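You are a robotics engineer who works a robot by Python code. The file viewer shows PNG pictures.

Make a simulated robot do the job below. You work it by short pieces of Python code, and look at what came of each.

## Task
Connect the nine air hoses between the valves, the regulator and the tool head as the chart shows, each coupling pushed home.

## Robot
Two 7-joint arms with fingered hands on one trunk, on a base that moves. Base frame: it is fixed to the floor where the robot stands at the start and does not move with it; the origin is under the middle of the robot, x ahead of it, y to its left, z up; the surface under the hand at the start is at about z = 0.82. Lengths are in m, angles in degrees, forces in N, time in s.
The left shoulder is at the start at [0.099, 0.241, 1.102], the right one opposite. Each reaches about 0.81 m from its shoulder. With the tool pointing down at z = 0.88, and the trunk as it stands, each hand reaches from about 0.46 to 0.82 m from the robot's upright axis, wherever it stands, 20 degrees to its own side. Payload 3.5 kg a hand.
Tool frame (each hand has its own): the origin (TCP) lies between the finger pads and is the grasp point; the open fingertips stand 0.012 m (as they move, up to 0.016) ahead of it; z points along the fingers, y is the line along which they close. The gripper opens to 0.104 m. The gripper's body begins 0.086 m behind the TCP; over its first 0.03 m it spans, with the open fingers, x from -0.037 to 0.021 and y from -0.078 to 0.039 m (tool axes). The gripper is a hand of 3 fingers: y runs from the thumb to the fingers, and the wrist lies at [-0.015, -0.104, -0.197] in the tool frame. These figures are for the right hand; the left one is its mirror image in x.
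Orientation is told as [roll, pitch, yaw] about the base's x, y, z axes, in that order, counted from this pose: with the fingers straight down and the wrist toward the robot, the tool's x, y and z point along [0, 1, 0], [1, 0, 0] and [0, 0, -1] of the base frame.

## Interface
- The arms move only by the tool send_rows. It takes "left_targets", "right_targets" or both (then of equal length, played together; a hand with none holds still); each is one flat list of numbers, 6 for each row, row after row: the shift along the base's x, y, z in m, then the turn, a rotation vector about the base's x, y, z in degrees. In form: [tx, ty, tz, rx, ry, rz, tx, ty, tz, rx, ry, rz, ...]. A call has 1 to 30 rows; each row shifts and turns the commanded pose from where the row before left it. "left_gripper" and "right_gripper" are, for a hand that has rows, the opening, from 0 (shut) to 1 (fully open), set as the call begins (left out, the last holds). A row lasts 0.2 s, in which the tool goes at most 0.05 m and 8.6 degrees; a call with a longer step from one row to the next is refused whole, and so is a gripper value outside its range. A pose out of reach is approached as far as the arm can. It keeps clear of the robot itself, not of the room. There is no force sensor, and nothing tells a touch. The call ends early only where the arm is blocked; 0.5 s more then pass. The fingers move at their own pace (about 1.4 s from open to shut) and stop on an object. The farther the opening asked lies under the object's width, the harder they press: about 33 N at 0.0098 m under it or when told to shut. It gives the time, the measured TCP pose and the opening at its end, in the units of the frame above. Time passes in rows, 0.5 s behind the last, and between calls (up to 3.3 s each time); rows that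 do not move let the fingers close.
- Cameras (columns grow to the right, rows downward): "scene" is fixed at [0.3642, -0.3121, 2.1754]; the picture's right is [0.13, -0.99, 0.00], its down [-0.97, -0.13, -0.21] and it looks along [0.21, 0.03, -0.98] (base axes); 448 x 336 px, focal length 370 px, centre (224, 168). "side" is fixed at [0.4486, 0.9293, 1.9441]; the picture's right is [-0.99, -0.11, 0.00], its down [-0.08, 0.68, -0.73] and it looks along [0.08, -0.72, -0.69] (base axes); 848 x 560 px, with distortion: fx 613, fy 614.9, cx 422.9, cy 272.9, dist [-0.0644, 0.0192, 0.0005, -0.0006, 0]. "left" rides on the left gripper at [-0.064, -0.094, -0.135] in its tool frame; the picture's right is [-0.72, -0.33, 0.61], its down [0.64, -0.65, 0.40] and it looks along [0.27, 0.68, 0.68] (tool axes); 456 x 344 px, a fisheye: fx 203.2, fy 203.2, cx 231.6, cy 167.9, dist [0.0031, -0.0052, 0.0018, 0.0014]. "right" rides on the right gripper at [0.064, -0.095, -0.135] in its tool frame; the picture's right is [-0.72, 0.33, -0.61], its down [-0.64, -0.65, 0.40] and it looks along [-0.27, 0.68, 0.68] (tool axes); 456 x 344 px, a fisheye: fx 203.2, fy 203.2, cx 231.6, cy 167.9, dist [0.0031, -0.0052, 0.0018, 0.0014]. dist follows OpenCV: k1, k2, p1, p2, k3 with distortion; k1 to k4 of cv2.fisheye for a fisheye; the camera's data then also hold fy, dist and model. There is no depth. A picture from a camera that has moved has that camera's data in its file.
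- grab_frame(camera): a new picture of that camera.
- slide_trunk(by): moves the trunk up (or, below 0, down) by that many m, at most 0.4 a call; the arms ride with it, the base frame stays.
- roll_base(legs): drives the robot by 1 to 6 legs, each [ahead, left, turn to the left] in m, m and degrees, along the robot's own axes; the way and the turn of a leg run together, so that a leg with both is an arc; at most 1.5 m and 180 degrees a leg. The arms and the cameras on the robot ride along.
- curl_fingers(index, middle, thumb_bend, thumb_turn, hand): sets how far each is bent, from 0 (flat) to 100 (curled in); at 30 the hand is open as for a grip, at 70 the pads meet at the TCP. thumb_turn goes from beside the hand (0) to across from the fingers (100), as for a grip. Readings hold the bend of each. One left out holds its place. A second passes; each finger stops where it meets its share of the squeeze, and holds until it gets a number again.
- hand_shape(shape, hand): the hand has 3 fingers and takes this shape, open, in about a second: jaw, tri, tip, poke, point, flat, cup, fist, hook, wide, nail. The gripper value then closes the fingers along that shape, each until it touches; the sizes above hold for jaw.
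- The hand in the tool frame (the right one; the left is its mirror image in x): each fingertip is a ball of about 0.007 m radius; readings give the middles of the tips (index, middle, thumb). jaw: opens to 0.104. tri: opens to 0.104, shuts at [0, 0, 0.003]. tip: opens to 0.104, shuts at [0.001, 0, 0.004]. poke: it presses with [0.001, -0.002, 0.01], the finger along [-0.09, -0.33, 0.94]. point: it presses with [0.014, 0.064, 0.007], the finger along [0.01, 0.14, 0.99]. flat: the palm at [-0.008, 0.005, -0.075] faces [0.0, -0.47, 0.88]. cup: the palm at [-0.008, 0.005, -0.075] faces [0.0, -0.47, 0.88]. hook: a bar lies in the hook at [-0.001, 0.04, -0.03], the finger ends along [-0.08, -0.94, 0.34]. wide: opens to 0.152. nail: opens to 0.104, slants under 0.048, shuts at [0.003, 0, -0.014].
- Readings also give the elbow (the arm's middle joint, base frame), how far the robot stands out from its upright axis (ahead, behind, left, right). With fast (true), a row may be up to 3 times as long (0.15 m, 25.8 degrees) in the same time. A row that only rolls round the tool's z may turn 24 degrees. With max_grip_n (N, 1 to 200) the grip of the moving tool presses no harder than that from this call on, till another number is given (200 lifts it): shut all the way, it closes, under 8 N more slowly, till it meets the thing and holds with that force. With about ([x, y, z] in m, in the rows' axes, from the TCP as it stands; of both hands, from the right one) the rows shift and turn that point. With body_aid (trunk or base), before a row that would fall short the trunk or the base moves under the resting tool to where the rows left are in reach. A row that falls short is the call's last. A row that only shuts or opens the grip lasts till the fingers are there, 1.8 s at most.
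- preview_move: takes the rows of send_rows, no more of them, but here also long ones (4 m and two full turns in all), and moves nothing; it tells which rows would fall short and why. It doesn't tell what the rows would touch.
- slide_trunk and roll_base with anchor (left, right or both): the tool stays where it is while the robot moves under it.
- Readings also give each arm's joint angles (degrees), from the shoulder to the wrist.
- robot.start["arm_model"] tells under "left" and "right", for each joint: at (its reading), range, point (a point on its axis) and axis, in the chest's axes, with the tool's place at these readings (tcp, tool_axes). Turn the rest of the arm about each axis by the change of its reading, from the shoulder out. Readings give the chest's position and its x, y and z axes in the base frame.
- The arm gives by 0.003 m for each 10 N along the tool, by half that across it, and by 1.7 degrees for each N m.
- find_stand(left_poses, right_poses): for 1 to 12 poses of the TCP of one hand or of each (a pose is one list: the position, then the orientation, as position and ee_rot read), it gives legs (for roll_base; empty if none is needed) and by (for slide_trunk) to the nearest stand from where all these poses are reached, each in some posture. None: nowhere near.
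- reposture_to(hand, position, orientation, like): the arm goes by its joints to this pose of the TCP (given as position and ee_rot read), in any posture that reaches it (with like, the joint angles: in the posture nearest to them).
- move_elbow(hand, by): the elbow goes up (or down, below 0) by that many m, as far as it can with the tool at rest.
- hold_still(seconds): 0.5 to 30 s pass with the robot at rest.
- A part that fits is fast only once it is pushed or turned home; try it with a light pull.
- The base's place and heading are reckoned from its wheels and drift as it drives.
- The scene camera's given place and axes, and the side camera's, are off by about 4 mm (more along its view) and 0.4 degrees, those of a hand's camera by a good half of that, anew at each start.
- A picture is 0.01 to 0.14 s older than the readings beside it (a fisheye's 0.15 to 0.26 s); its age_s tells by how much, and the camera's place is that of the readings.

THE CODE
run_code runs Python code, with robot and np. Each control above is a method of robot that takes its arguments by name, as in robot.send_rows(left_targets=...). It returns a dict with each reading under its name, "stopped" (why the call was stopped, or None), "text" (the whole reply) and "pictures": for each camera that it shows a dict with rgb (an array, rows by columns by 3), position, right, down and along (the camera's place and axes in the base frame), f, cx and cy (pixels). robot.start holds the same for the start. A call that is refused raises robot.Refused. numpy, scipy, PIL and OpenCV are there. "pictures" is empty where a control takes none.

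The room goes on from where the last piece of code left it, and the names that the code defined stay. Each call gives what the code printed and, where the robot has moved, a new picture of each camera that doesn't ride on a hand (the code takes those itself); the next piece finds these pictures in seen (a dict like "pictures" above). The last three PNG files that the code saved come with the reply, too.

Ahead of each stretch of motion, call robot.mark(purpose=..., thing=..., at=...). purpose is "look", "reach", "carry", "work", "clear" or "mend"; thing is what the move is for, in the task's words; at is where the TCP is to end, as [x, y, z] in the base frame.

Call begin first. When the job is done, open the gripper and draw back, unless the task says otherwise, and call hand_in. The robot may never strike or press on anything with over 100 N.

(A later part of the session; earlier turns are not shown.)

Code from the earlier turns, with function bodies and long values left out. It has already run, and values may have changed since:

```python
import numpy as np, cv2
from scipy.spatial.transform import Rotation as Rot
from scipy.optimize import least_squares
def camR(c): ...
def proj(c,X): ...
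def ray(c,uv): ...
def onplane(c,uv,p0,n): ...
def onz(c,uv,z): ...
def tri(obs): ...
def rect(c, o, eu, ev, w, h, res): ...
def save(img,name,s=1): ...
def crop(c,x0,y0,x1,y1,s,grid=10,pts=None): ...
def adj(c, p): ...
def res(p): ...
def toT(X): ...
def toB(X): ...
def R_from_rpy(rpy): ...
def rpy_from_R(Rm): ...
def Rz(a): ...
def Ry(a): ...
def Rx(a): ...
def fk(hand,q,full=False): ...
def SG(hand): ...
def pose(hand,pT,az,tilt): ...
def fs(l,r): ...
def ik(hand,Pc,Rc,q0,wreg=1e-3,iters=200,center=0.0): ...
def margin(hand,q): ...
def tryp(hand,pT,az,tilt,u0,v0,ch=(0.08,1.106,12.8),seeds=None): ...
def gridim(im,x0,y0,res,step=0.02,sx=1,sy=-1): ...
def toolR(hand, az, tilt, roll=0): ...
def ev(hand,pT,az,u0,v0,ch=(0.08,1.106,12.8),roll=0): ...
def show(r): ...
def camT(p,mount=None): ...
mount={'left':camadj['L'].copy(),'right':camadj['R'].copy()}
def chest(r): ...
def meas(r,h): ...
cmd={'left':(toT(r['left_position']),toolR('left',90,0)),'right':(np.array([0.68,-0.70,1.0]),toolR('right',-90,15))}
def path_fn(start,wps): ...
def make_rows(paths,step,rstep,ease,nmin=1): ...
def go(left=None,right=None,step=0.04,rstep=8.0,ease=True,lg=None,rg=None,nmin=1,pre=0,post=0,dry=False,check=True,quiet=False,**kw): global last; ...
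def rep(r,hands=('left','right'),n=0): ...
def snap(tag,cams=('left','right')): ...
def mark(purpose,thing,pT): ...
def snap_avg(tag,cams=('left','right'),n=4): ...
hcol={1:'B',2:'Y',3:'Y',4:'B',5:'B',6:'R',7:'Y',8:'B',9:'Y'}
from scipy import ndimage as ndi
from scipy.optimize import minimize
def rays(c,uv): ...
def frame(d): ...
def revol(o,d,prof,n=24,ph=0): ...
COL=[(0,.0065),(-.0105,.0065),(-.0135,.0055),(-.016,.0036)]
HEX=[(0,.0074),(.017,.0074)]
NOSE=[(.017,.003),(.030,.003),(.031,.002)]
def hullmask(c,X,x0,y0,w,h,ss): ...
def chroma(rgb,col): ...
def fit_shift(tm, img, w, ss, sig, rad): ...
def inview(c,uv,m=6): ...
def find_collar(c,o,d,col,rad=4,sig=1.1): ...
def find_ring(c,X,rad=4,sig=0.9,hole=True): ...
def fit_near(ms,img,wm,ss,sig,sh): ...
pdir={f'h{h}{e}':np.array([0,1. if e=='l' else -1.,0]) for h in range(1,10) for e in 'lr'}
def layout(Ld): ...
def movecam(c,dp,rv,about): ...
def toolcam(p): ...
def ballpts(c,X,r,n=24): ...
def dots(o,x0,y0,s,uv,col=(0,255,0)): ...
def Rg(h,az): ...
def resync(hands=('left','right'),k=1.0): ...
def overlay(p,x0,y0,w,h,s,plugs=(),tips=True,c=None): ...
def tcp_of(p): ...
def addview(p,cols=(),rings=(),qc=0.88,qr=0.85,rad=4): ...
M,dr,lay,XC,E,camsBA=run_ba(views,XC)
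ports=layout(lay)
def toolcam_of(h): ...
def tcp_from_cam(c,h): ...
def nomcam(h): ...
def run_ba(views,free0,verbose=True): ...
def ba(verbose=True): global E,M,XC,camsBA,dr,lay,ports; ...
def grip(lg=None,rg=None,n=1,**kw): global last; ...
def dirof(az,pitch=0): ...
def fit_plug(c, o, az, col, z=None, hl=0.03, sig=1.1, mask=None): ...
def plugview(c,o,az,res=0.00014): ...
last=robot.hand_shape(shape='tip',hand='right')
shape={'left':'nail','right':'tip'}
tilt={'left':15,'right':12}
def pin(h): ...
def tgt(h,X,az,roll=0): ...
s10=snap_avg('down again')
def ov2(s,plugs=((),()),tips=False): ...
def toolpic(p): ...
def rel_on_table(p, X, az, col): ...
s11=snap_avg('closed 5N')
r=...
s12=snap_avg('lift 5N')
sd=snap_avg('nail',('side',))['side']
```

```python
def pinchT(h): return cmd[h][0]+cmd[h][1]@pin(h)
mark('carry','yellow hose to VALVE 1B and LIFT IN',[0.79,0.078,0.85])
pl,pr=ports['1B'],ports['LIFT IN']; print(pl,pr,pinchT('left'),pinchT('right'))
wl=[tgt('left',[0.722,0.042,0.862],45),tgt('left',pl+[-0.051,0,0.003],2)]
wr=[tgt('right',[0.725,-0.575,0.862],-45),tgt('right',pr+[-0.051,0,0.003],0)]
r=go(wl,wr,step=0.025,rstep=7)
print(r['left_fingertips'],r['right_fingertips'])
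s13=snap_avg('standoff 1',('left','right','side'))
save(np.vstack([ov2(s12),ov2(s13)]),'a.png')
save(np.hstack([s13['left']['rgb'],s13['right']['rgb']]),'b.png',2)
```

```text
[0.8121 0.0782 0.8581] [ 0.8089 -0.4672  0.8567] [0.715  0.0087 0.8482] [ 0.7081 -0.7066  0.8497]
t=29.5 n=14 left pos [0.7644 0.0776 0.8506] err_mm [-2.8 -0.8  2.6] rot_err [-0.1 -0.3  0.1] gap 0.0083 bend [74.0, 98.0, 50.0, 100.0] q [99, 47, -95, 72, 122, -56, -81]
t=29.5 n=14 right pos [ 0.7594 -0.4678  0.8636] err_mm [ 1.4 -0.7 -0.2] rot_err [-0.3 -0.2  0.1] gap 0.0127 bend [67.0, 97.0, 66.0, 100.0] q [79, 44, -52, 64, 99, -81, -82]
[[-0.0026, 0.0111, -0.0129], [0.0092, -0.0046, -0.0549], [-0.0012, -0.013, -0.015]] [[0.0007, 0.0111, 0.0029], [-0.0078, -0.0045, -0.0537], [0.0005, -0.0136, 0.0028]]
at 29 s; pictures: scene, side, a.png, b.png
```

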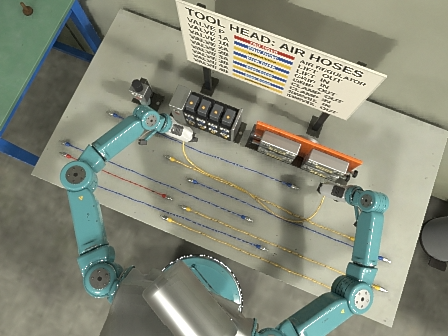

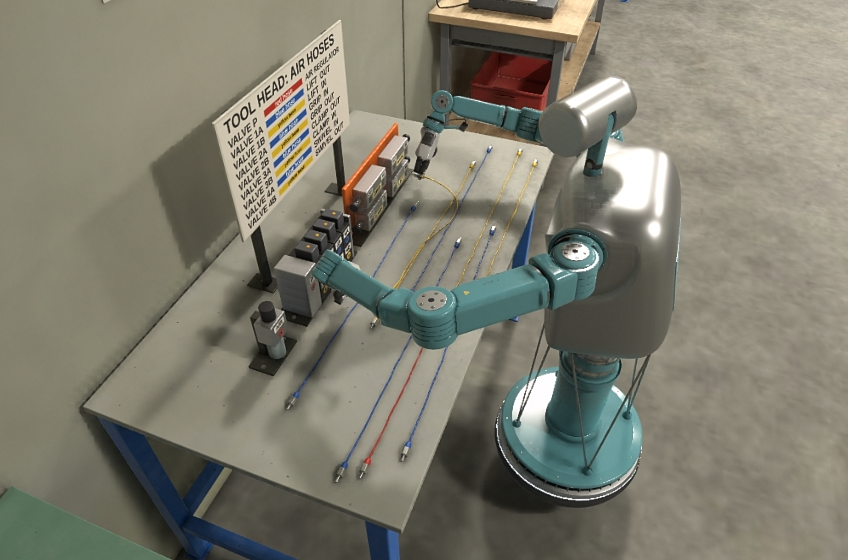

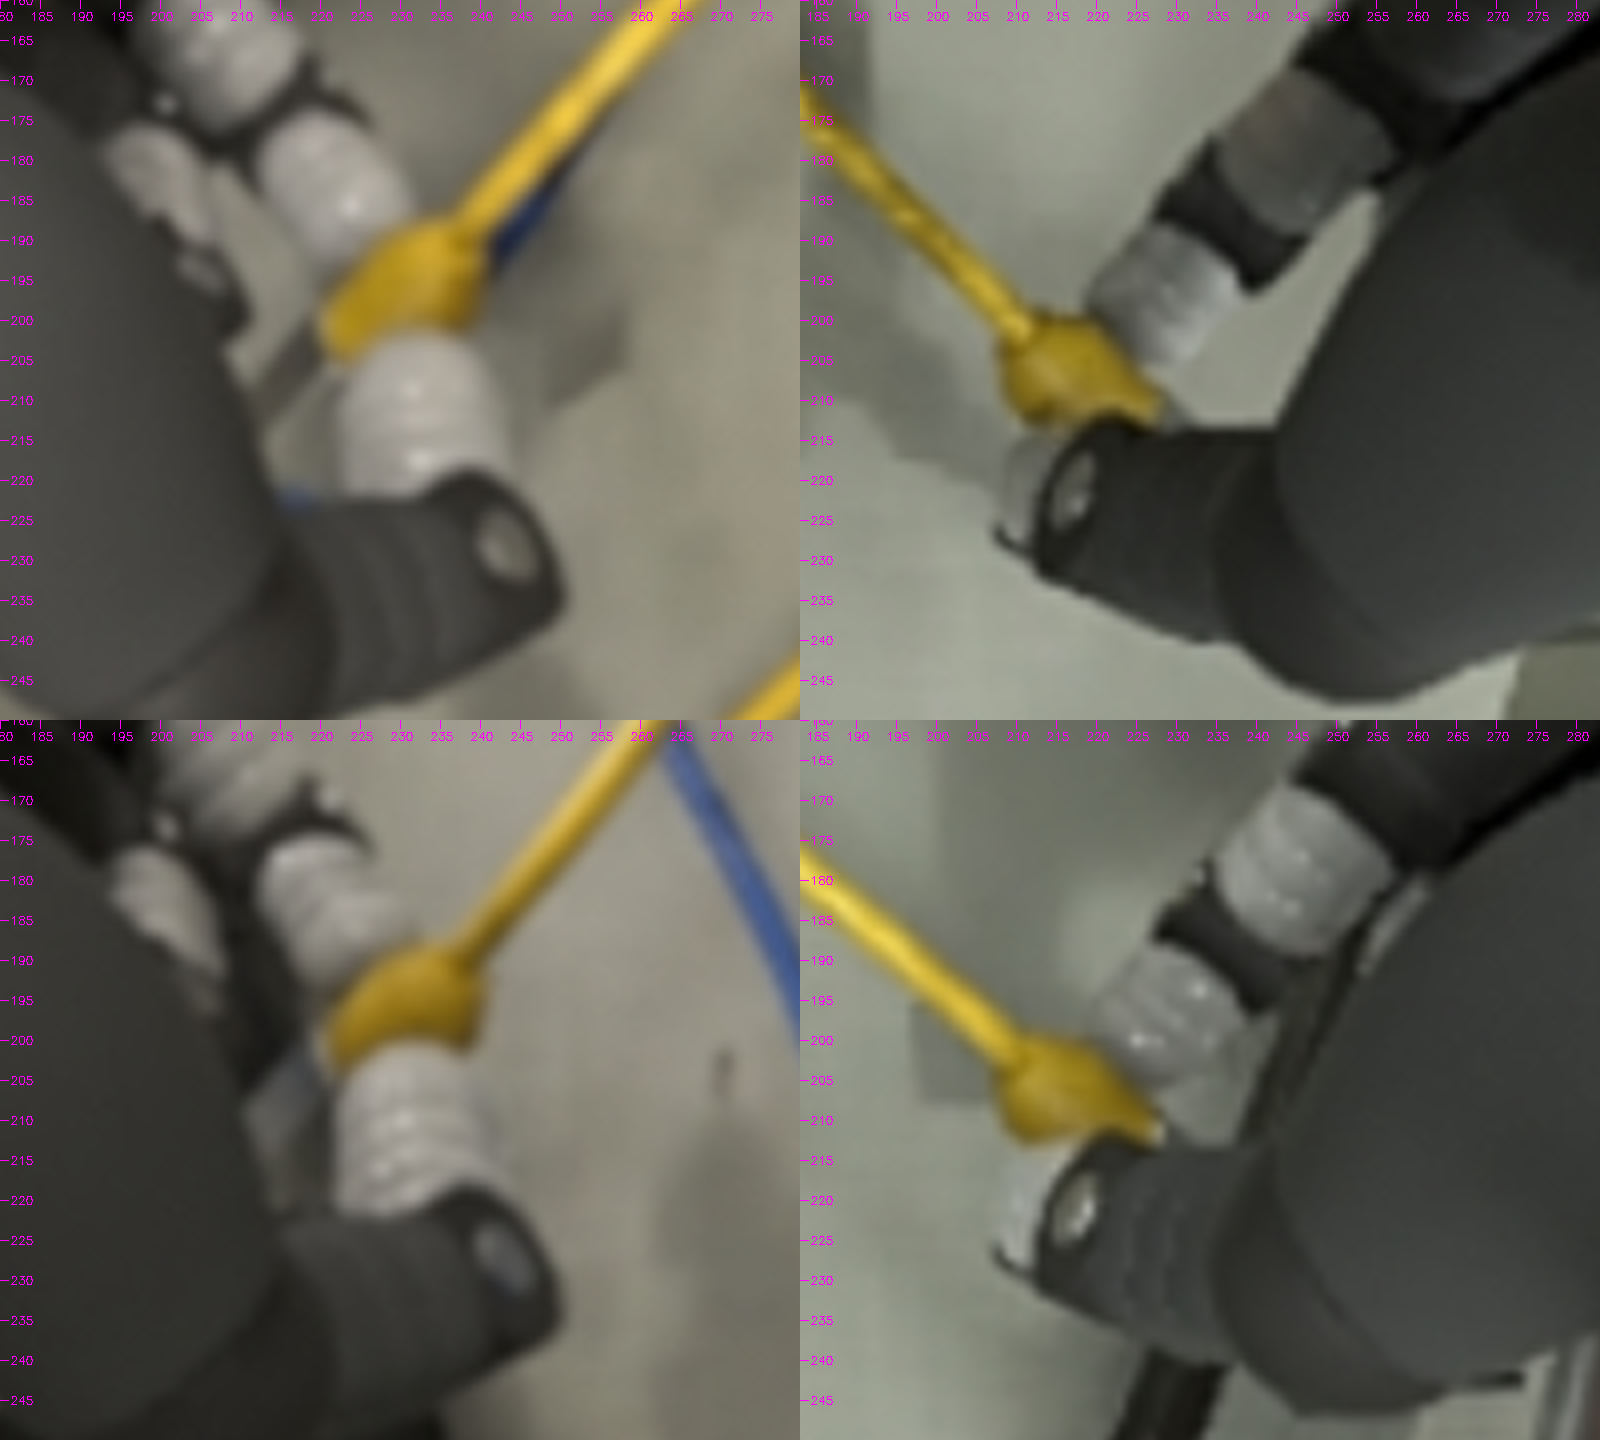

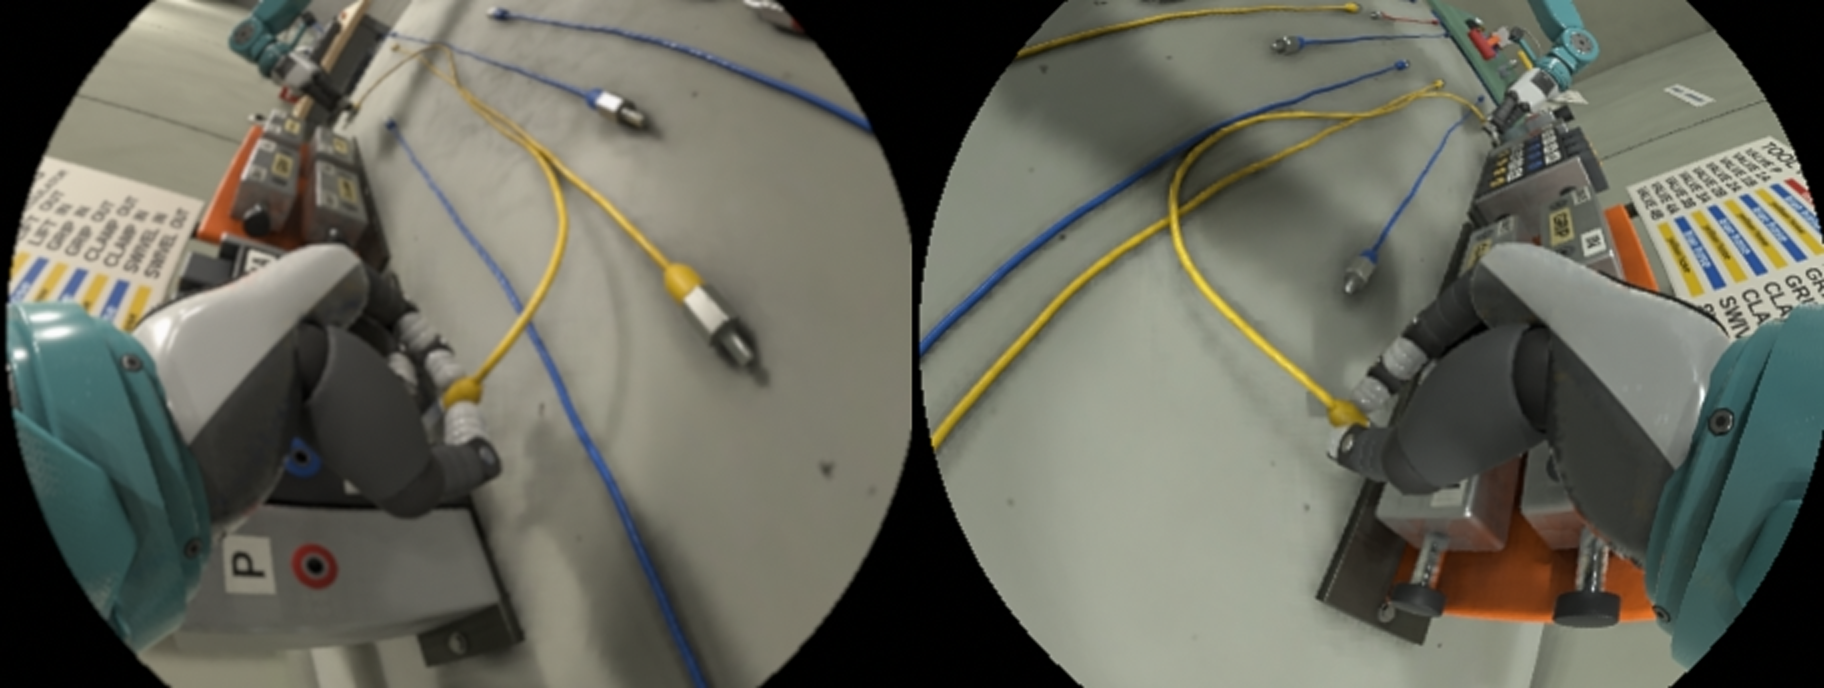

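```python
addview(s13['left'],['h3l','h5r','h1r','h4r'],['P','1A','CLAMP OUT','GRIP OUT']); addview(s13['right'],['h1r','h5r','h4l','h3l'],['SWIVEL IN','GRIP IN'],rad=5)
ba()
cL=camsBA[f"p{s13['left']['id']}"]; cR=camsBA[f"p{s13['right']['id']}"]
def fixedcam(p):
    k={'side':'D0','scene':'S0'}[p['name']]; c=dict(camsBA[k]); c['rgb']=p['rgb']; return c
sc=snap_avg('standoff 1',('scene',))['scene']
cD=fixedcam(s13['side']); cS=fixedcam(sc)
def draw(c,X,half,s,plugs=(),prts=()):
    u=proj(c,X); x0,y0=int(u[0])-half,int(u[1])-half; o=crop(c,x0,y0,x0+2*half,y0+2*half,s,5 if half<30 else 10)
    for o_,d_ in plugs:
        for prof in(COL,HEX,NOSE):
            hl=cv2.convexHull(np.round((proj(c,revol(o_,d_,prof))-[x0,y0])*s).astype(np.int32)); cv2.polylines(o,[hl],True,(255,0,0),1)
    for X in prts:
        for r_ in(0.010,0.003): cv2.polylines(o,[np.round((proj(c,revol(X,[1,0,0],[(0,r_)]))-[x0,y0])*s).astype(np.int32)],True,(0,255,0),1)
    return o
G={}
for h,c in[('left',cL),('right',cR)]:
    P_,R_=tcp_from_cam(c,h); tw=np.array(last[h+'_fingertips'])@R_.T+P_; m=tw[[0,2]].mean(0); print(h,P_,cmd[h][0],'pinch',m)
    G[h]=(m+[0.005,0,-0.0025],dirof(0))
pl,pr=ports['1B'],ports['LIFT IN']
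row1=[draw(cL,G['left'][0],33,8,[G['left']],[pl]),draw(cR,G['left'][0],22,12,[G['left']],[pl]),draw(cS,G['left'][0],22,12,[G['left']],[pl])]
row2=[draw(cR,G['right'][0],33,8,[G['right']],[pr]),draw(cL,G['right'][0],22,12,[G['right']],[pr]),draw(cD,G['right'][0],22,12,[G['right']],[pr])]
save(np.vstack([np.hstack(row1),np.hstack(row2)]),'a.png')
row1=[draw(cR,G['left'][0],15,24),draw(cS,G['left'][0],15,24)]
row2=[draw(cL,G['right'][0],15,24),draw(cD,G['right'][0],15,24)]
save(np.vstack([np.hstack(row1),np.hstack(row2)]),'b.png')
```

```text
29 {'h3l': ([-0.7, -1.0], np.float64(0.98)), 'h5r': ([-0.2, 0.1], np.float64(0.96)), 'P': ([-2.1, -1.7], np.float64(0.91)), 'CLAMP OUT': ([-0.7, -0.4], np.float64(0.93)), 'GRIP OUT': ([-0.4, -0.3], np.float64(0.95))}
30 {'h1r': ([0.1, 1.5], np.float64(0.95)), 'h5r': ([0.2, 0.4], np.float64(0.92))}
rms 0.46780114650852755
left [ 1.5032  0.9407 -4.7948 -3.8144 -0.7099  1.6021] +- [0.5 0.5 0.7 1.5 1.3 1.1]
right [ 0.0889 -0.3651  2.3321  2.0991  1.0819  1.0293] +- [0.5 0.5 0.9 1.6 1.7 1.4]
drift [ 0.4627 -2.1805 -3.3731]
{'uf': (0.8104, 0.6), 'slope': (0.0057, 1.5), 'v1': (0.0782, 0.6), 'pitch': (0.0449, 0.1), 'zA': (0.9127, 0.7), 'zB': (0.8587, 0.7), 'vP': (0.1277, 0.6), 'vAIR': (0.2816, 0.8), 'vc1': (-0.2077, 0.5), 'dio': (0.0898, 0.4), 'vc3': (-0.3773, 0.6), 'zU': (0.9349, 0.8), 'zL': (0.8573, 0.8), 'zc': (0.8257, 0.7)}
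L0 [ 0.2  0.4 -0.5  1.5  0.6  0.5]; R0 [-0.2 -0.5  0.  -0.   0.5 -0.9]; p0 [-0.   0.7  0.1 -0.4  0.1  0.9]; p1 [-1.  -0.1  0.1  0.1  1.8  0.2]; p2 [ 0.9 -0.4  0.1 -1.2 -3.   0.5]; p5 [ 0.2  0.6  1.3  0.9 -0.3  0.2]; p6 [ 0.   0.1  0.5 -0.2  0.1  0.3]; p7 [ 0.4 -0.5  0.2  0.6 -0.1  0.1]; p8 [-0.5 -0.5 -1.   0.2  1.2 -0.9]; p13 [-1.1 -0.3  0.4 -0.   0.1  0.3]; p14 [ 1.   0.4 -0.   0.6 -0.8 -0.1]; p21 [ 0.4 -0.8  0.4  0.2 -0.7 -1.3]; p22 [-0.4  0.7 -0.7  0.8  0.4  0.7]; p29 [ 0.2  0.2 -0.8  0.   1.4 -0.4]; p30 [-0.2 -0.1  0.   0.   0.2  0.5]; 
left [0.7639 0.0775 0.8487] [0.7672 0.0784 0.848 ] pinch [0.7584 0.0783 0.8617]
right [ 0.7594 -0.4691  0.8634] [ 0.758  -0.4672  0.8638] pinch [ 0.7594 -0.4704  0.8605]
at 29 s; pictures: a.png, b.png
```

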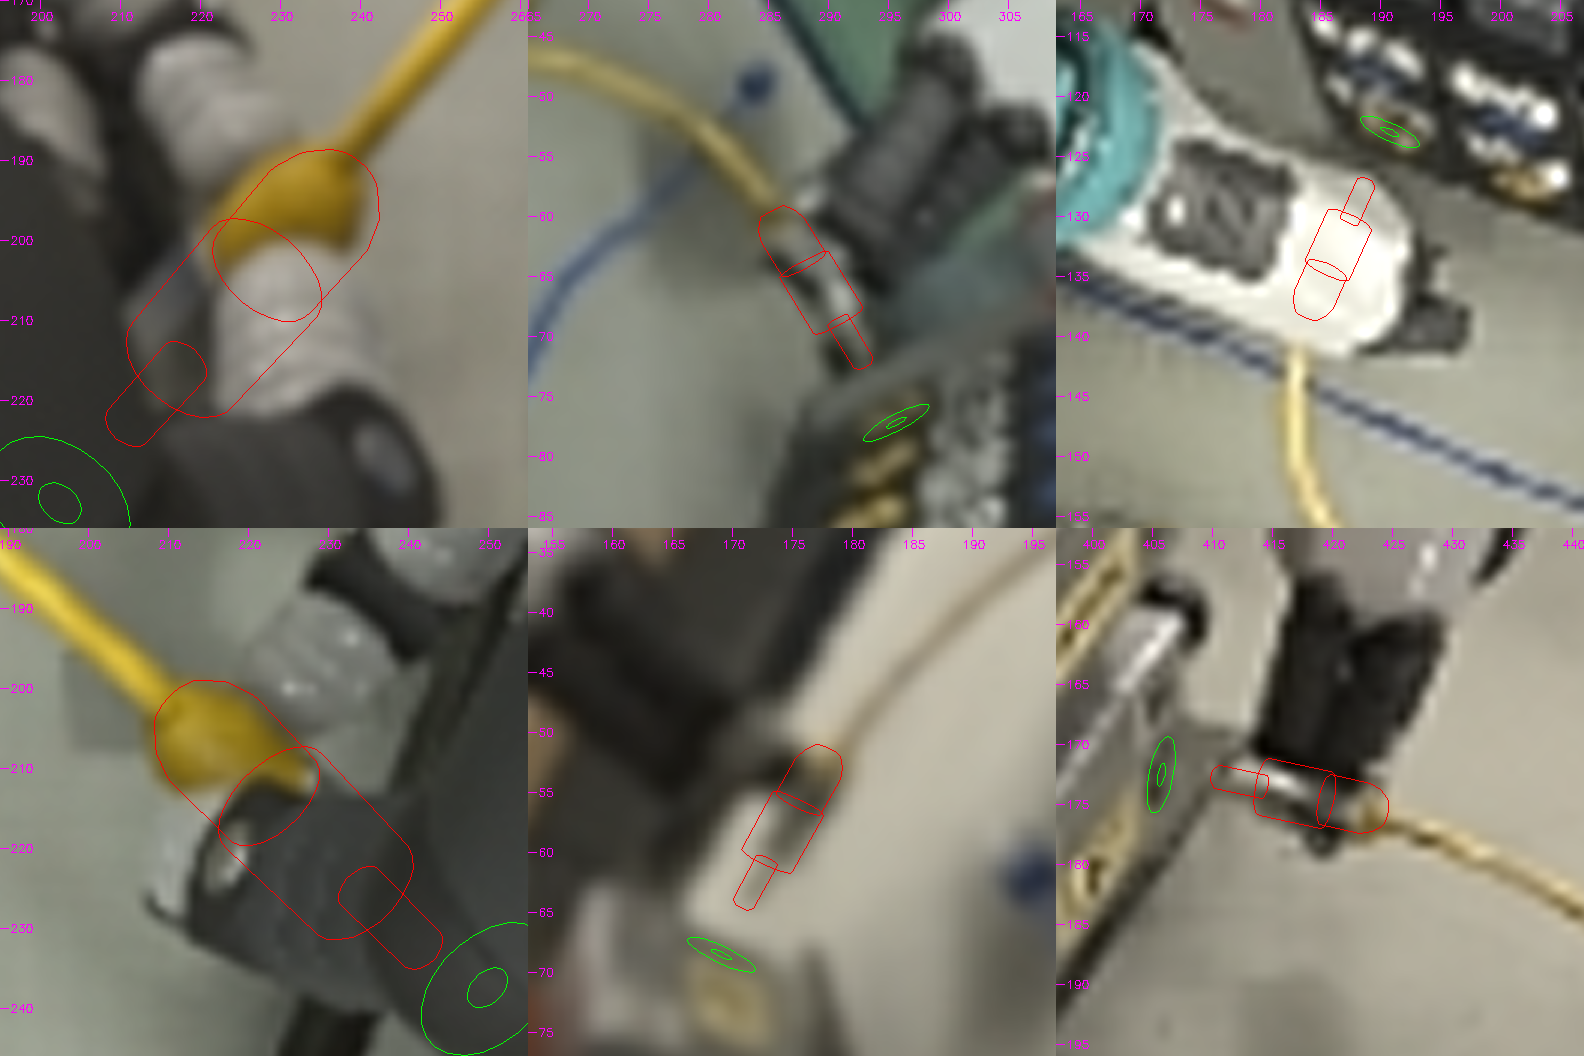

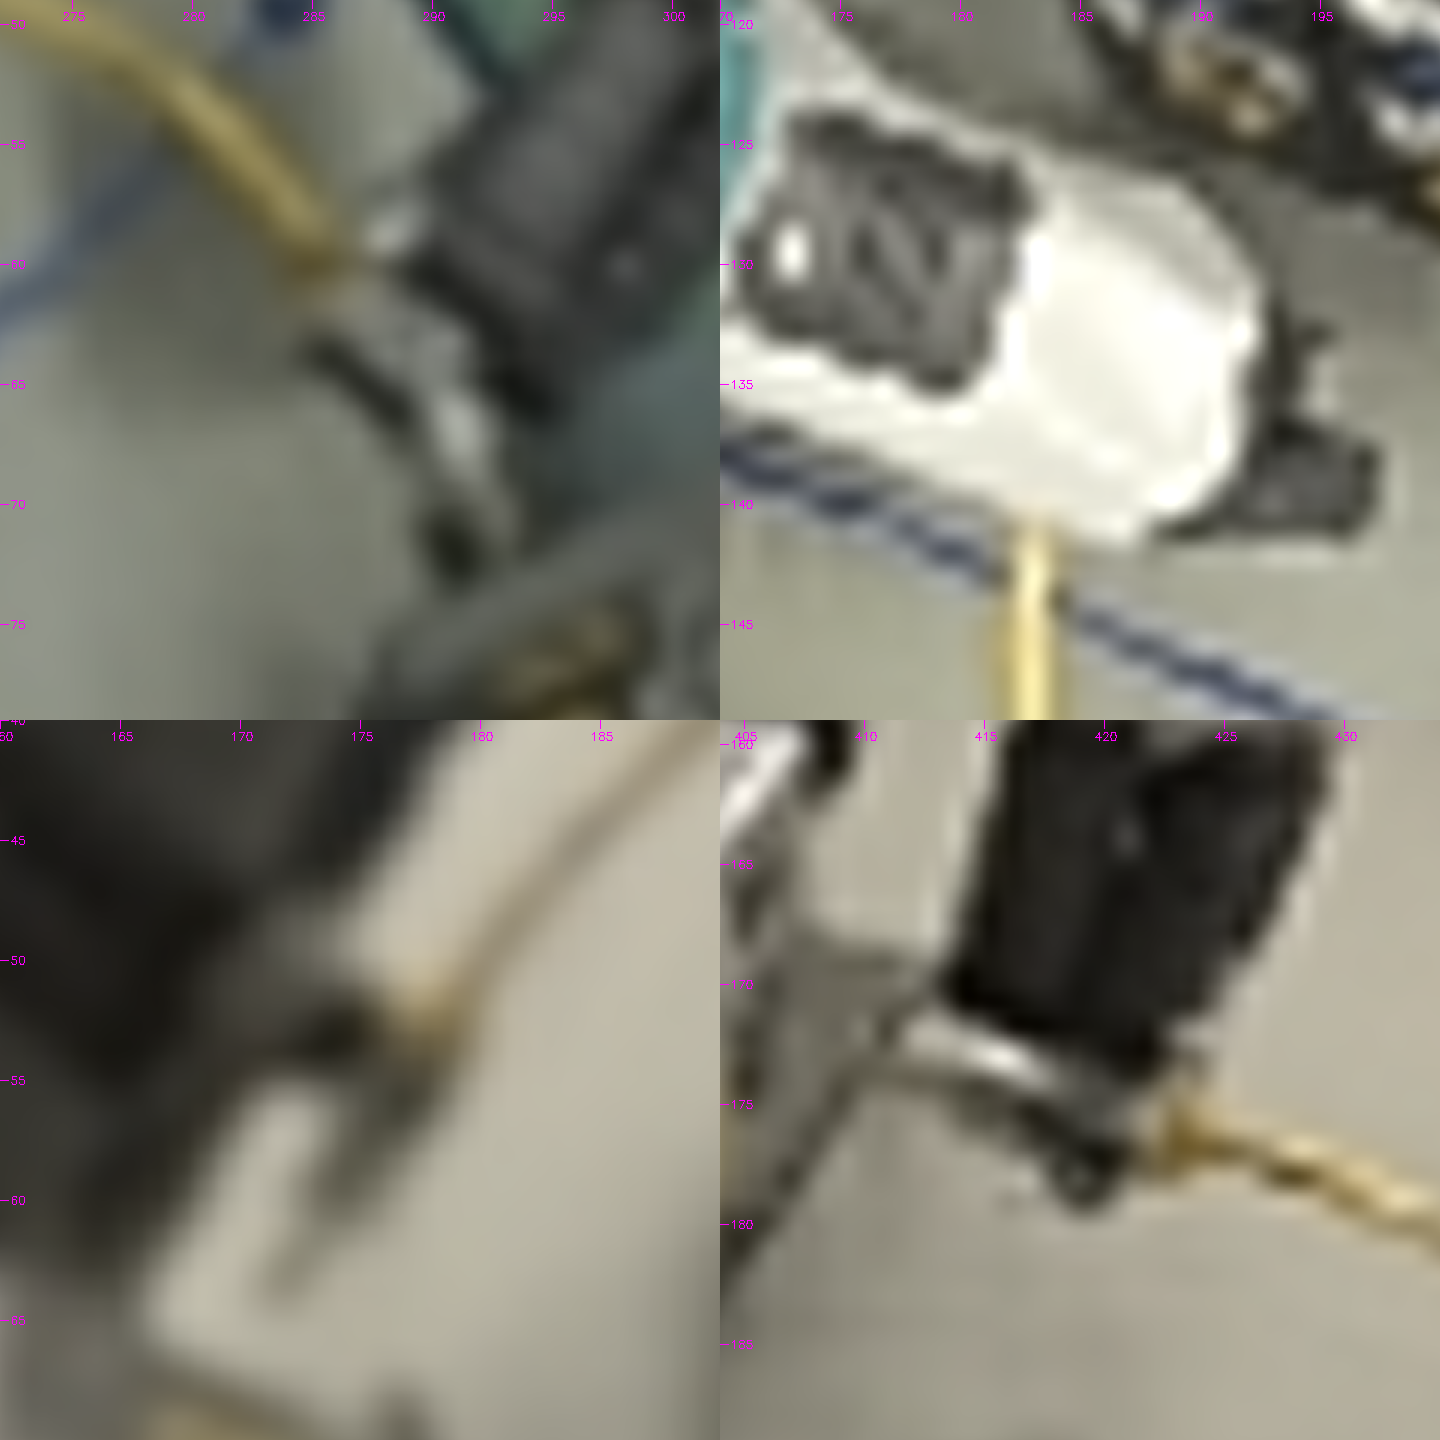

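```python
OCC={('left','nail'):[(219,206),(222.5,203),(224.5,200),(229,198.3),(235,198.6),(239,200.5),(243,203),(250,215),(250,240),(210,240)],
     ('right','tip'):[(200,213),(208,212.5),(213,211.3),(216,211.5),(218,209.8),(222,209.3),(227,211),(232,212),(245,212),(245,240),(200,240)]}
def axis_tool(h,yaw,pitch):
    # plug axis in the tool frame: yaw>0 nose toward the fingers, pitch>0 nose toward +z
    a,b=np.radians([yaw,pitch]); return np.array([SG(h)*np.cos(a)*np.cos(b),np.sin(a),np.cos(a)*np.sin(b)])
def fit_inhand(p,col,pitch,y0=None,yaw0=0,occ=None,sig=1.15,fixyaw=False,view=True):
    h=p['name']; c=toolpic(p); tips=np.array(p['read'][h+'_fingertips']); m=pin(h).copy(); m[1]=(tips[0,1]+tips[2,1])/2 if y0 is None else y0
    d0=axis_tool(h,yaw0,pitch); o0=m+0.005*d0+[0,0,0.002]
    u=proj(c,o0-0.008*d0); x0,y0_=int(u[0])-24,int(u[1])-24; w=hh=48; ss=5
    wm=hullmask(c,revol(o0,d0,[(0.005,0.011),(-0.014,0.011),(-0.026,0.007)]),x0,y0_,w,hh,1)>0
    om=np.zeros((hh*ss,w*ss),np.uint8); cv2.fillPoly(om,[np.round((np.array(occ or OCC[(h,shape[h])])-[x0,y0_]+0.5)*ss).astype(np.int32)],1)
    wm&=cv2.resize(om.astype(np.float32),(w,hh),interpolation=cv2.INTER_AREA)<0.3
    f=c['rgb'][y0_:y0_+hh,x0:x0+w].astype(np.float32); img=chroma(f,col)/(f.mean(2)+25); Y=img[wm]
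    def geo(q):
        d=axis_tool(h,yaw0+(0 if fixyaw else q[2]*4),pitch); cen=o0-0.005*d0+np.array([q[0],0,q[1]])*0.001; return cen+0.005*d,d
    def cost(q):
        j,d=geo(q); mc=hullmask(c,revol(j,d,COL),x0,y0_,w,hh,ss)
        dh=axis_tool(h,yaw0+q[3]*5,pitch); mh=hullmask(c,revol(j-0.016*d,dh,[(0,.002),(-.04,.002)]),x0,y0_,w,hh,ss)
        A=[ndi.gaussian_filter(cv2.resize(m_,(w,hh),interpolation=cv2.INTER_AREA),sig)[wm] for m_ in(mc,mh*(1-mc))]
        A=np.stack(A+[np.ones(len(Y))],1); k=np.linalg.lstsq(A,Y,rcond=None)[0]; return ((A@k-Y)**2).sum()/((Y-Y.mean())**2).sum()
    s=minimize(cost,np.zeros(4),method='Nelder-Mead',options=dict(xatol=0.03,fatol=1e-6,initial_simplex=np.vstack([np.zeros(4),np.eye(4)])))
    s=minimize(cost,s.x,method='Nelder-Mead',options=dict(xatol=0.02,fatol=1e-6,initial_simplex=s.x+np.vstack([np.zeros(4),0.5*np.eye(4)])))
    j,d=geo(s.x)
    return dict(j=j,d=d,yaw=yaw0+(0 if fixyaw else s.x[2]*4),hose=yaw0+s.x[3]*5,q=1-s.fun,off=(j-0.005*d-m)*1000,img=draw(c,j-0.004*d,26,10,[(j,d)]) if view else None)
rows=[]
for h,y0 in[('left',-0.001),('right',-0.0008)]:
    ims=[]
    for s in(s11,s12,s13):
        f=fit_inhand(s[h],'Y',tilt[h],y0); print(h,s[h]['tag'],'off',f['off'].round(2),'yaw %.1f hose %.1f q %.3f'%(f['yaw'],f['hose'],f['q'])); ims.append(f['img'])
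    rows.append(np.hstack(ims))
save(np.vstack(rows),'a.png')
```

```text
left closed 5N off [-0.35  0.    0.12] yaw -2.0 hose 2.0 q 0.910
left lift 5N off [0.28 0.   0.9 ] yaw -4.7 hose 1.5 q 0.944
left standoff 1 off [0.62 0.   1.25] yaw -5.1 hose 3.6 q 0.945
right closed 5N off [0.75 0.   0.22] yaw 0.4 hose 2.7 q 0.975
right lift 5N off [-0.08  0.    2.74] yaw -3.9 hose 0.3 q 0.978
right standoff 1 off [0.08 0.   3.11] yaw -1.1 hose 5.9 q 0.981
at 29 s; pictures: a.png
```

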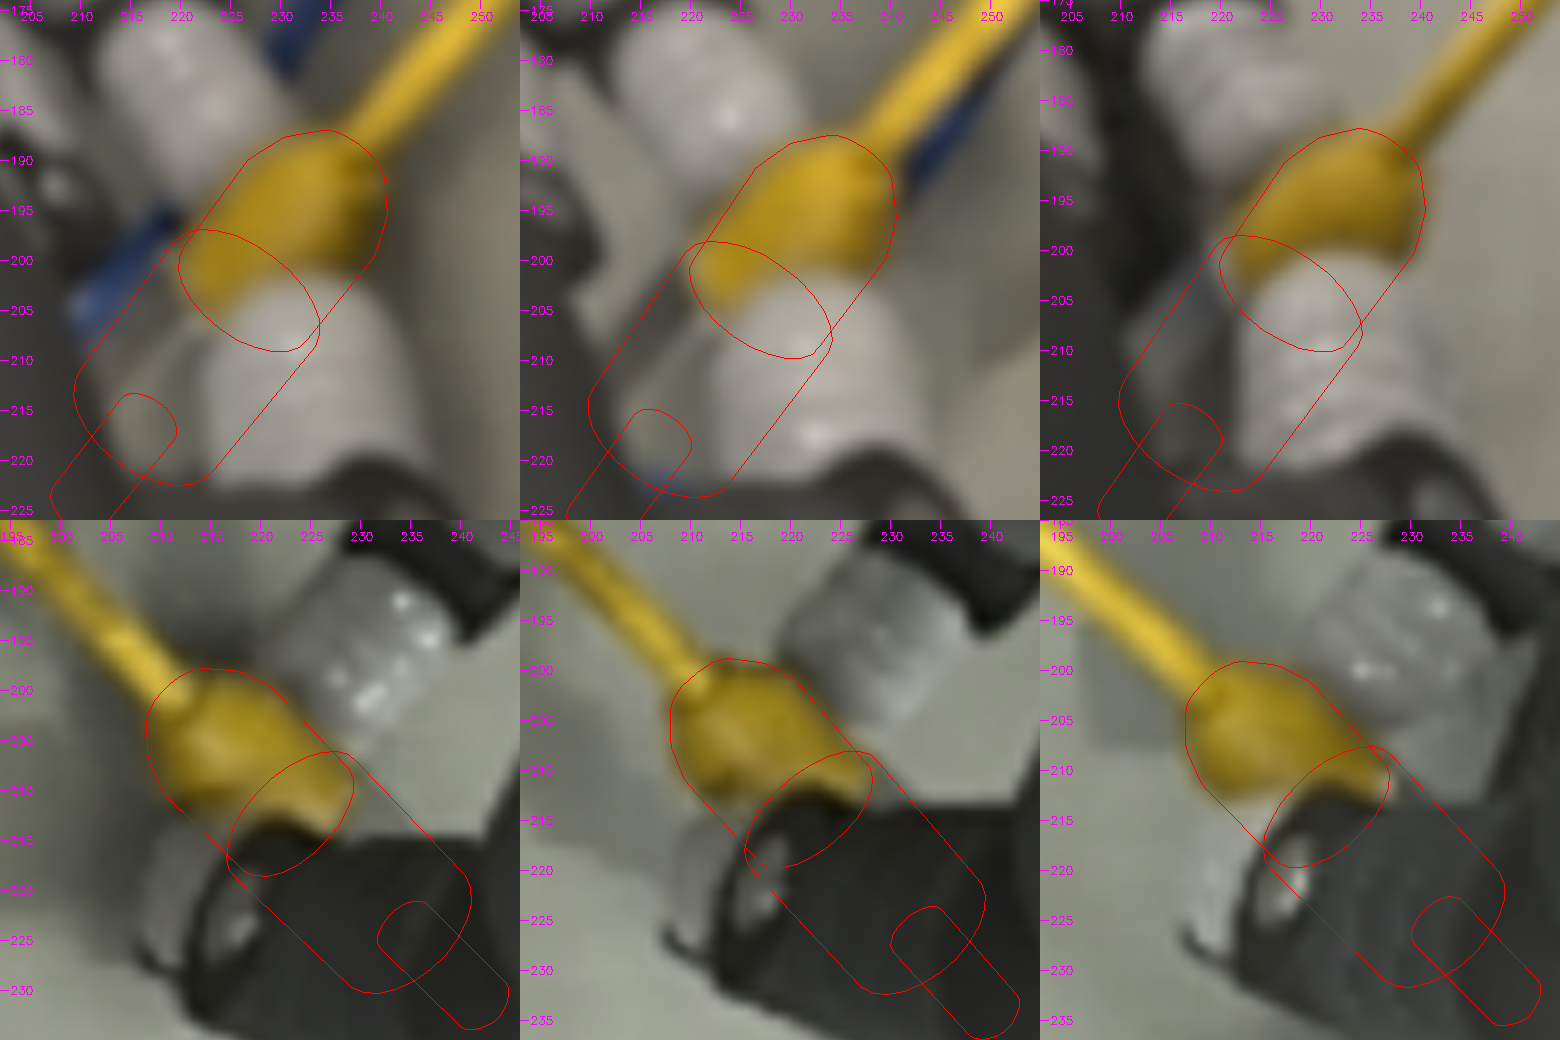

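```python
def locate(p,cols=(),rings=(),verbose=True,rad=4):
    h=p['name']; c0=camT(p,mount[h]); P1,R1=tcp_from_cam(c0,h); P2,R2=meas(p['read'],h); ob=[]
    for n in cols:
        o=find_collar(c0,XC[n]+0.007*pdir[n],pdir[n],hcol[int(n[1])],rad=rad)
        if o and o[1]>0.9: ob.append((n,XC[n],o[0]))
    for n in rings:
        o=find_ring(c0,ports[n],rad=3)
        if o and o[1]>0.87: ob.append((n,ports[n],o[0]))
    def f(x):
        c=movecam(c0,x[:3],x[3:],P1); P_=P1+x[:3]; R_=Rot.from_rotvec(x[3:]).as_matrix()@R1
        r=[x[:3]/0.0008,x[3:]/0.002,(P_-P2)/0.0009,Rot.from_matrix(R_@R2.T).as_rotvec()/0.002]
        r+=[(proj(c,X)-u)/(0.25+0.0003*203/np.linalg.norm(X-c0['position'])) for n,X,u in ob]
        return np.concatenate(r)
    x=least_squares(f,np.zeros(6),loss='soft_l1',f_scale=1.5,x_scale=0.001).x
    c=movecam(c0,x[:3],x[3:],P1); P_,R_=tcp_from_cam(c,h)
    if verbose: print(h,'tcp',P_,'-cmd',np.round((P_-cmd[h][0])*1000,1),'rot',np.round(np.degrees(Rot.from_matrix(R_@cmd[h][1].T).as_rotvec()),1),{n:np.round(proj(c,X)-u,1).tolist() for n,X,u in ob})
    return c,P_,R_
LM={'left':(['h3l','h5r','h4l'],['P','1A','CLAMP OUT','GRIP OUT']),'right':(['h1r','h5r','h4l'],['SWIVEL IN'])}
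OFF={};INH={}
for h,yaw,y0 in[('left',-3.5,-0.001),('right',0.0,-0.0012)]:
    c,P_,R_=locate(s13[h],*LM[h]); OFF[h]=P_-cmd[h][0]
    f=fit_inhand(s13[h],'Y',tilt[h],y0,yaw0=yaw,fixyaw=True,view=False); INH[h]=(f['j'],f['d']); print(f['off'],'nose',P_+R_@(f['j']+0.031*f['d']))
NRM=dirof(-0.33)
def ins_pose(h,port,depth,roll=0,d=(0,0)):
    # pose that puts the nose `depth` into the port (negative: before the face); d: extra shift (v,z)
    j,dd=INH[h]; R_=toolR(h,0,tilt[h],roll); a=R_@dd; ax=np.cross(a,NRM); R_=Rot.from_rotvec(ax/max(np.linalg.norm(ax),1e-9)*np.arcsin(np.linalg.norm(ax))).as_matrix()@R_
    return (ports[port]+depth*NRM+[0,d[0],d[1]]-R_@(j+0.031*dd)-OFF[h],R_)
PT={'left':'1B','right':'LIFT IN'}
mark('work','yellow hose couplings into VALVE 1B and LIFT IN',[0.795,0.078,0.85])
r=go([ins_pose('left','1B',-0.003)],[ins_pose('right','LIFT IN',-0.003)],step=0.007)
def check(tag,col,hands=('left','right'),yaws=None,save_as='a.png'):
    s=snap_avg(tag,('left','right','side')); out={}
    for h in('left','right'): out[h]=locate(s[h],*LM[h],verbose=h in hands)
    cD=fixedcam(s['side']); rows=[]
    for h in hands:
        c,P_,R_=out[h]; oh='right' if h=='left' else 'left'; j0,d0=INH[h]; tips=np.array(last[h+'_fingertips'])
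        f=fit_inhand(s[h],col,tilt[h],(j0-0.005*d0)[1],yaw0=0,view=False)
        j=f['j']-0.005*f['d']+0.005*d0; g=(P_+R_@j,R_@d0); nose=g[0]+0.031*g[1]
        print('  ',h,'in hand off',f['off'].round(1),'yaw %.1f hose %.1f q %.2f'%(f['yaw'],f['hose'],f['q']),'nose-port',((nose-ports[PT[h]])*1000).round(1),'tips',(tips[[0,2]]*1000).round(1).tolist())
        rows.append(np.hstack([draw(c,g[0],33,8,[g],[ports[PT[h]]]),draw(out[oh][0],g[0],22,12,[g],[ports[PT[h]]]),draw(cD,g[0],22,12,[g],[ports[PT[h]]])]))
    save(np.vstack(rows),save_as); return s,out
s14,o14=check('3mm before','Y')
```

```text
left tcp [0.7639 0.0776 0.849 ] -cmd [-3.3 -0.9  1. ] rot [-0.  -0.2  0.1] {'h3l': [-0.1, 0.1], 'h5r': [-0.0, -0.1], 'h4l': [0.1, -0.0], 'P': [0.4, 0.0], 'CLAMP OUT': [0.3, 0.1], 'GRIP OUT': [0.2, 0.0]}
[0.2162 0.     1.0667] nose [0.794  0.0819 0.8612]
right tcp [ 0.7594 -0.4686  0.8635] -cmd [ 1.3 -1.4 -0.3] rot [-0.2 -0.1  0.1] {'h1r': [-0.1, 0.0], 'h5r': [-0.0, -0.1]}
[0.2741 0.     2.4974] nose [ 0.7955 -0.4698  0.857 ]
t=31.0 n=3 left pos [0.78   0.0775 0.8489] err_mm [-1.6 -0.4  3.3] rot_err [ 0.3 -0.3  0.2] gap 0.0083 bend [74.0, 97.0, 50.0, 100.0] q [98, 42, -95, 60, 127, -62, -91]
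t=31.0 n=3 right pos [ 0.7667 -0.4665  0.8639] err_mm [-1.5 -2.3 -0.3] rot_err [-0.1 -0.2 -0.2] gap 0.0127 bend [67.0, 97.0, 66.0, 100.0] q [81, 42, -55, 60, 100, -81, -82]
left tcp [0.7788 0.0778 0.8466] -cmd [-2.8 -0.1  1. ] rot [ 0.3 -0.3  0.2] {'h3l': [-0.1, -0.0], 'h4l': [0.1, -0.2], 'P': [0.4, -0.2], 'GRIP OUT': [-0.0, -0.1]}
right tcp [ 0.768  -0.4669  0.8638] -cmd [-0.2 -2.7 -0.4] rot [-0.1 -0.1 -0.2] {'h1r': [-0.1, 0.3], 'h5r': [0.0, 0.1]}
   left in hand off [-0.   0.   0.6] yaw 1.0 hose 1.1 q 0.95 nose-port [-2.9  0.9  0.5] tips [[-2.6, 11.1, -12.9], [-1.2, -13.0, -15.0]]
   right in hand off [0.1 0.  2.3] yaw 3.9 hose 6.4 q 0.98 nose-port [-4.4 -1.4  0.1] tips [[0.7, 11.1, 2.9], [-0.6, -13.5, 2.1]]
at 31 s; pictures: scene, side, a.png
```

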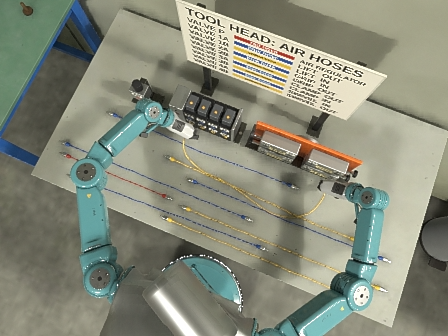

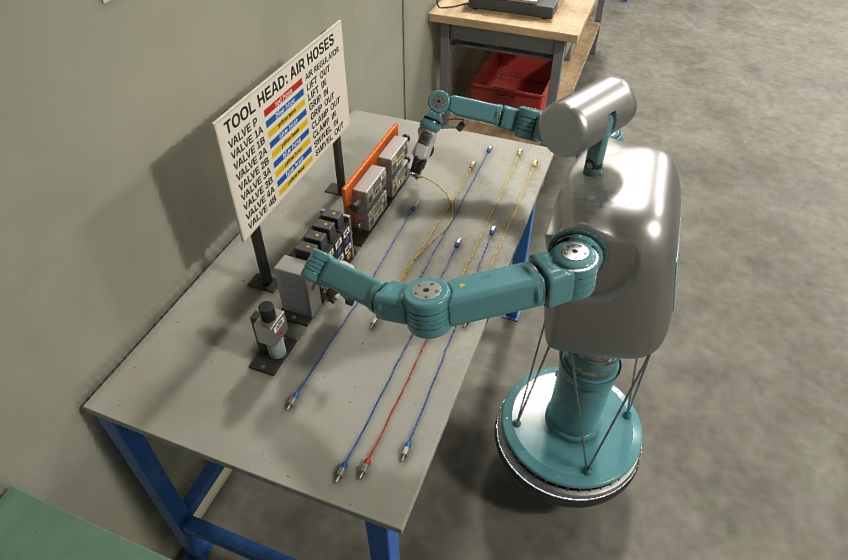

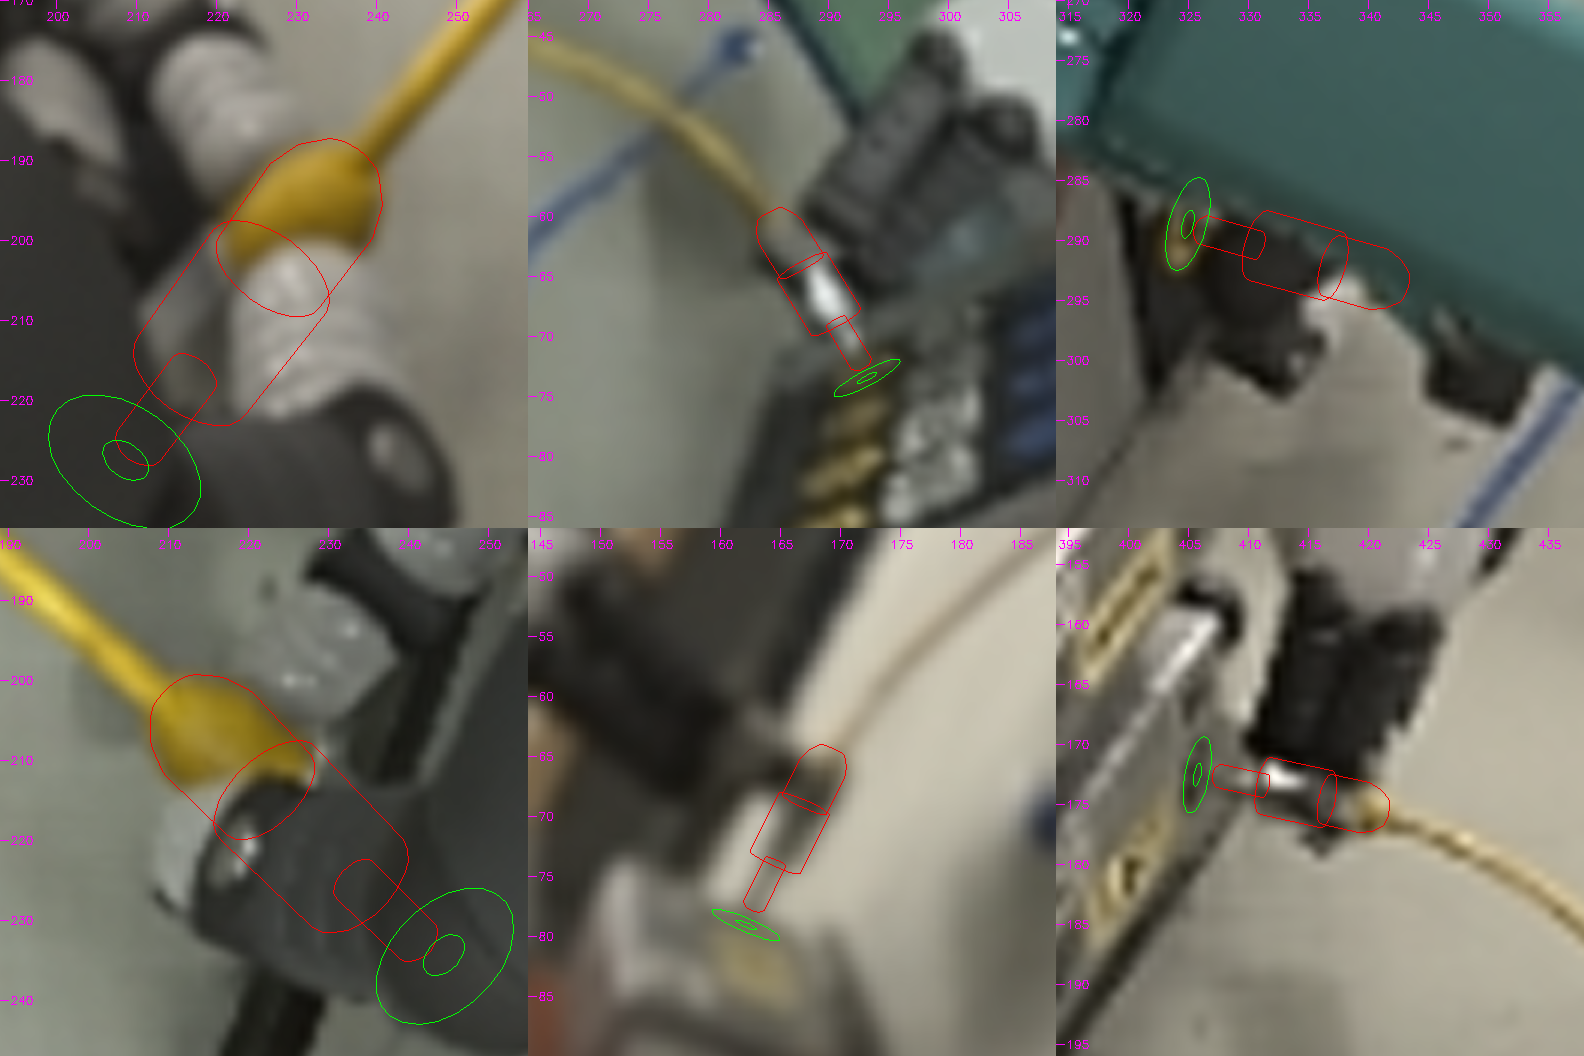

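```python
def rel(h,d): return [(cmd[h][0]+np.asarray(d,float)*0.001,cmd[h][1])]
r=go(rel('left',[8,0.4,-0.3]),rel('right',[9.5,0.6,0]),step=0.003,ease=False)
s15,o15=check('5mm in','Y')
```

```text
t=32.3 n=4 left pos [0.7871 0.0782 0.8485] err_mm [-2.5 -0.   3.2] rot_err [ 0.3 -0.2  0.3] gap 0.0084 bend [74.0, 97.0, 50.0, 100.0] q [98, 39, -94, 56, 128, -64, -93]
t=32.3 n=4 right pos [ 0.7771 -0.4648  0.8658] err_mm [-0.6 -1.2  1.6] rot_err [-0.2 -0.2 -0.2] gap 0.0056 bend [68.0, 94.0, 68.0, 100.0] q [82, 40, -55, 56, 99, -82, -84]
left tcp [0.7868 0.0784 0.8458] -cmd [-2.8  0.1  0.5] rot [ 0.3 -0.2  0.3] {'h3l': [-0.0, 0.2], 'h5r': [0.2, -0.3], 'h4l': [0.1, -0.1], 'P': [0.3, 0.2]}
right tcp [ 0.7774 -0.4661  0.8656] -cmd [-0.3 -2.5  1.4] rot [-0.3 -0.1 -0.2] {'h1r': [-0.1, 0.5], 'h5r': [-0.0, 0.1]}
   left in hand off [-0.9  0.   0.8] yaw -1.8 hose 2.6 q 0.95 nose-port [ 4.3  1.5 -0.7] tips [[-3.8, 11.5, -13.8], [-2.9, -13.0, -15.5]]
   right in hand off [ 7.2  0.  -7.8] yaw 48.2 hose -26.1 q 0.68 nose-port [-4.1 -0.4 10.3] tips [[1.1, 9.1, 3.8], [0.0, -9.8, 2.9]]
at 32 s; pictures: scene, side, a.png
```

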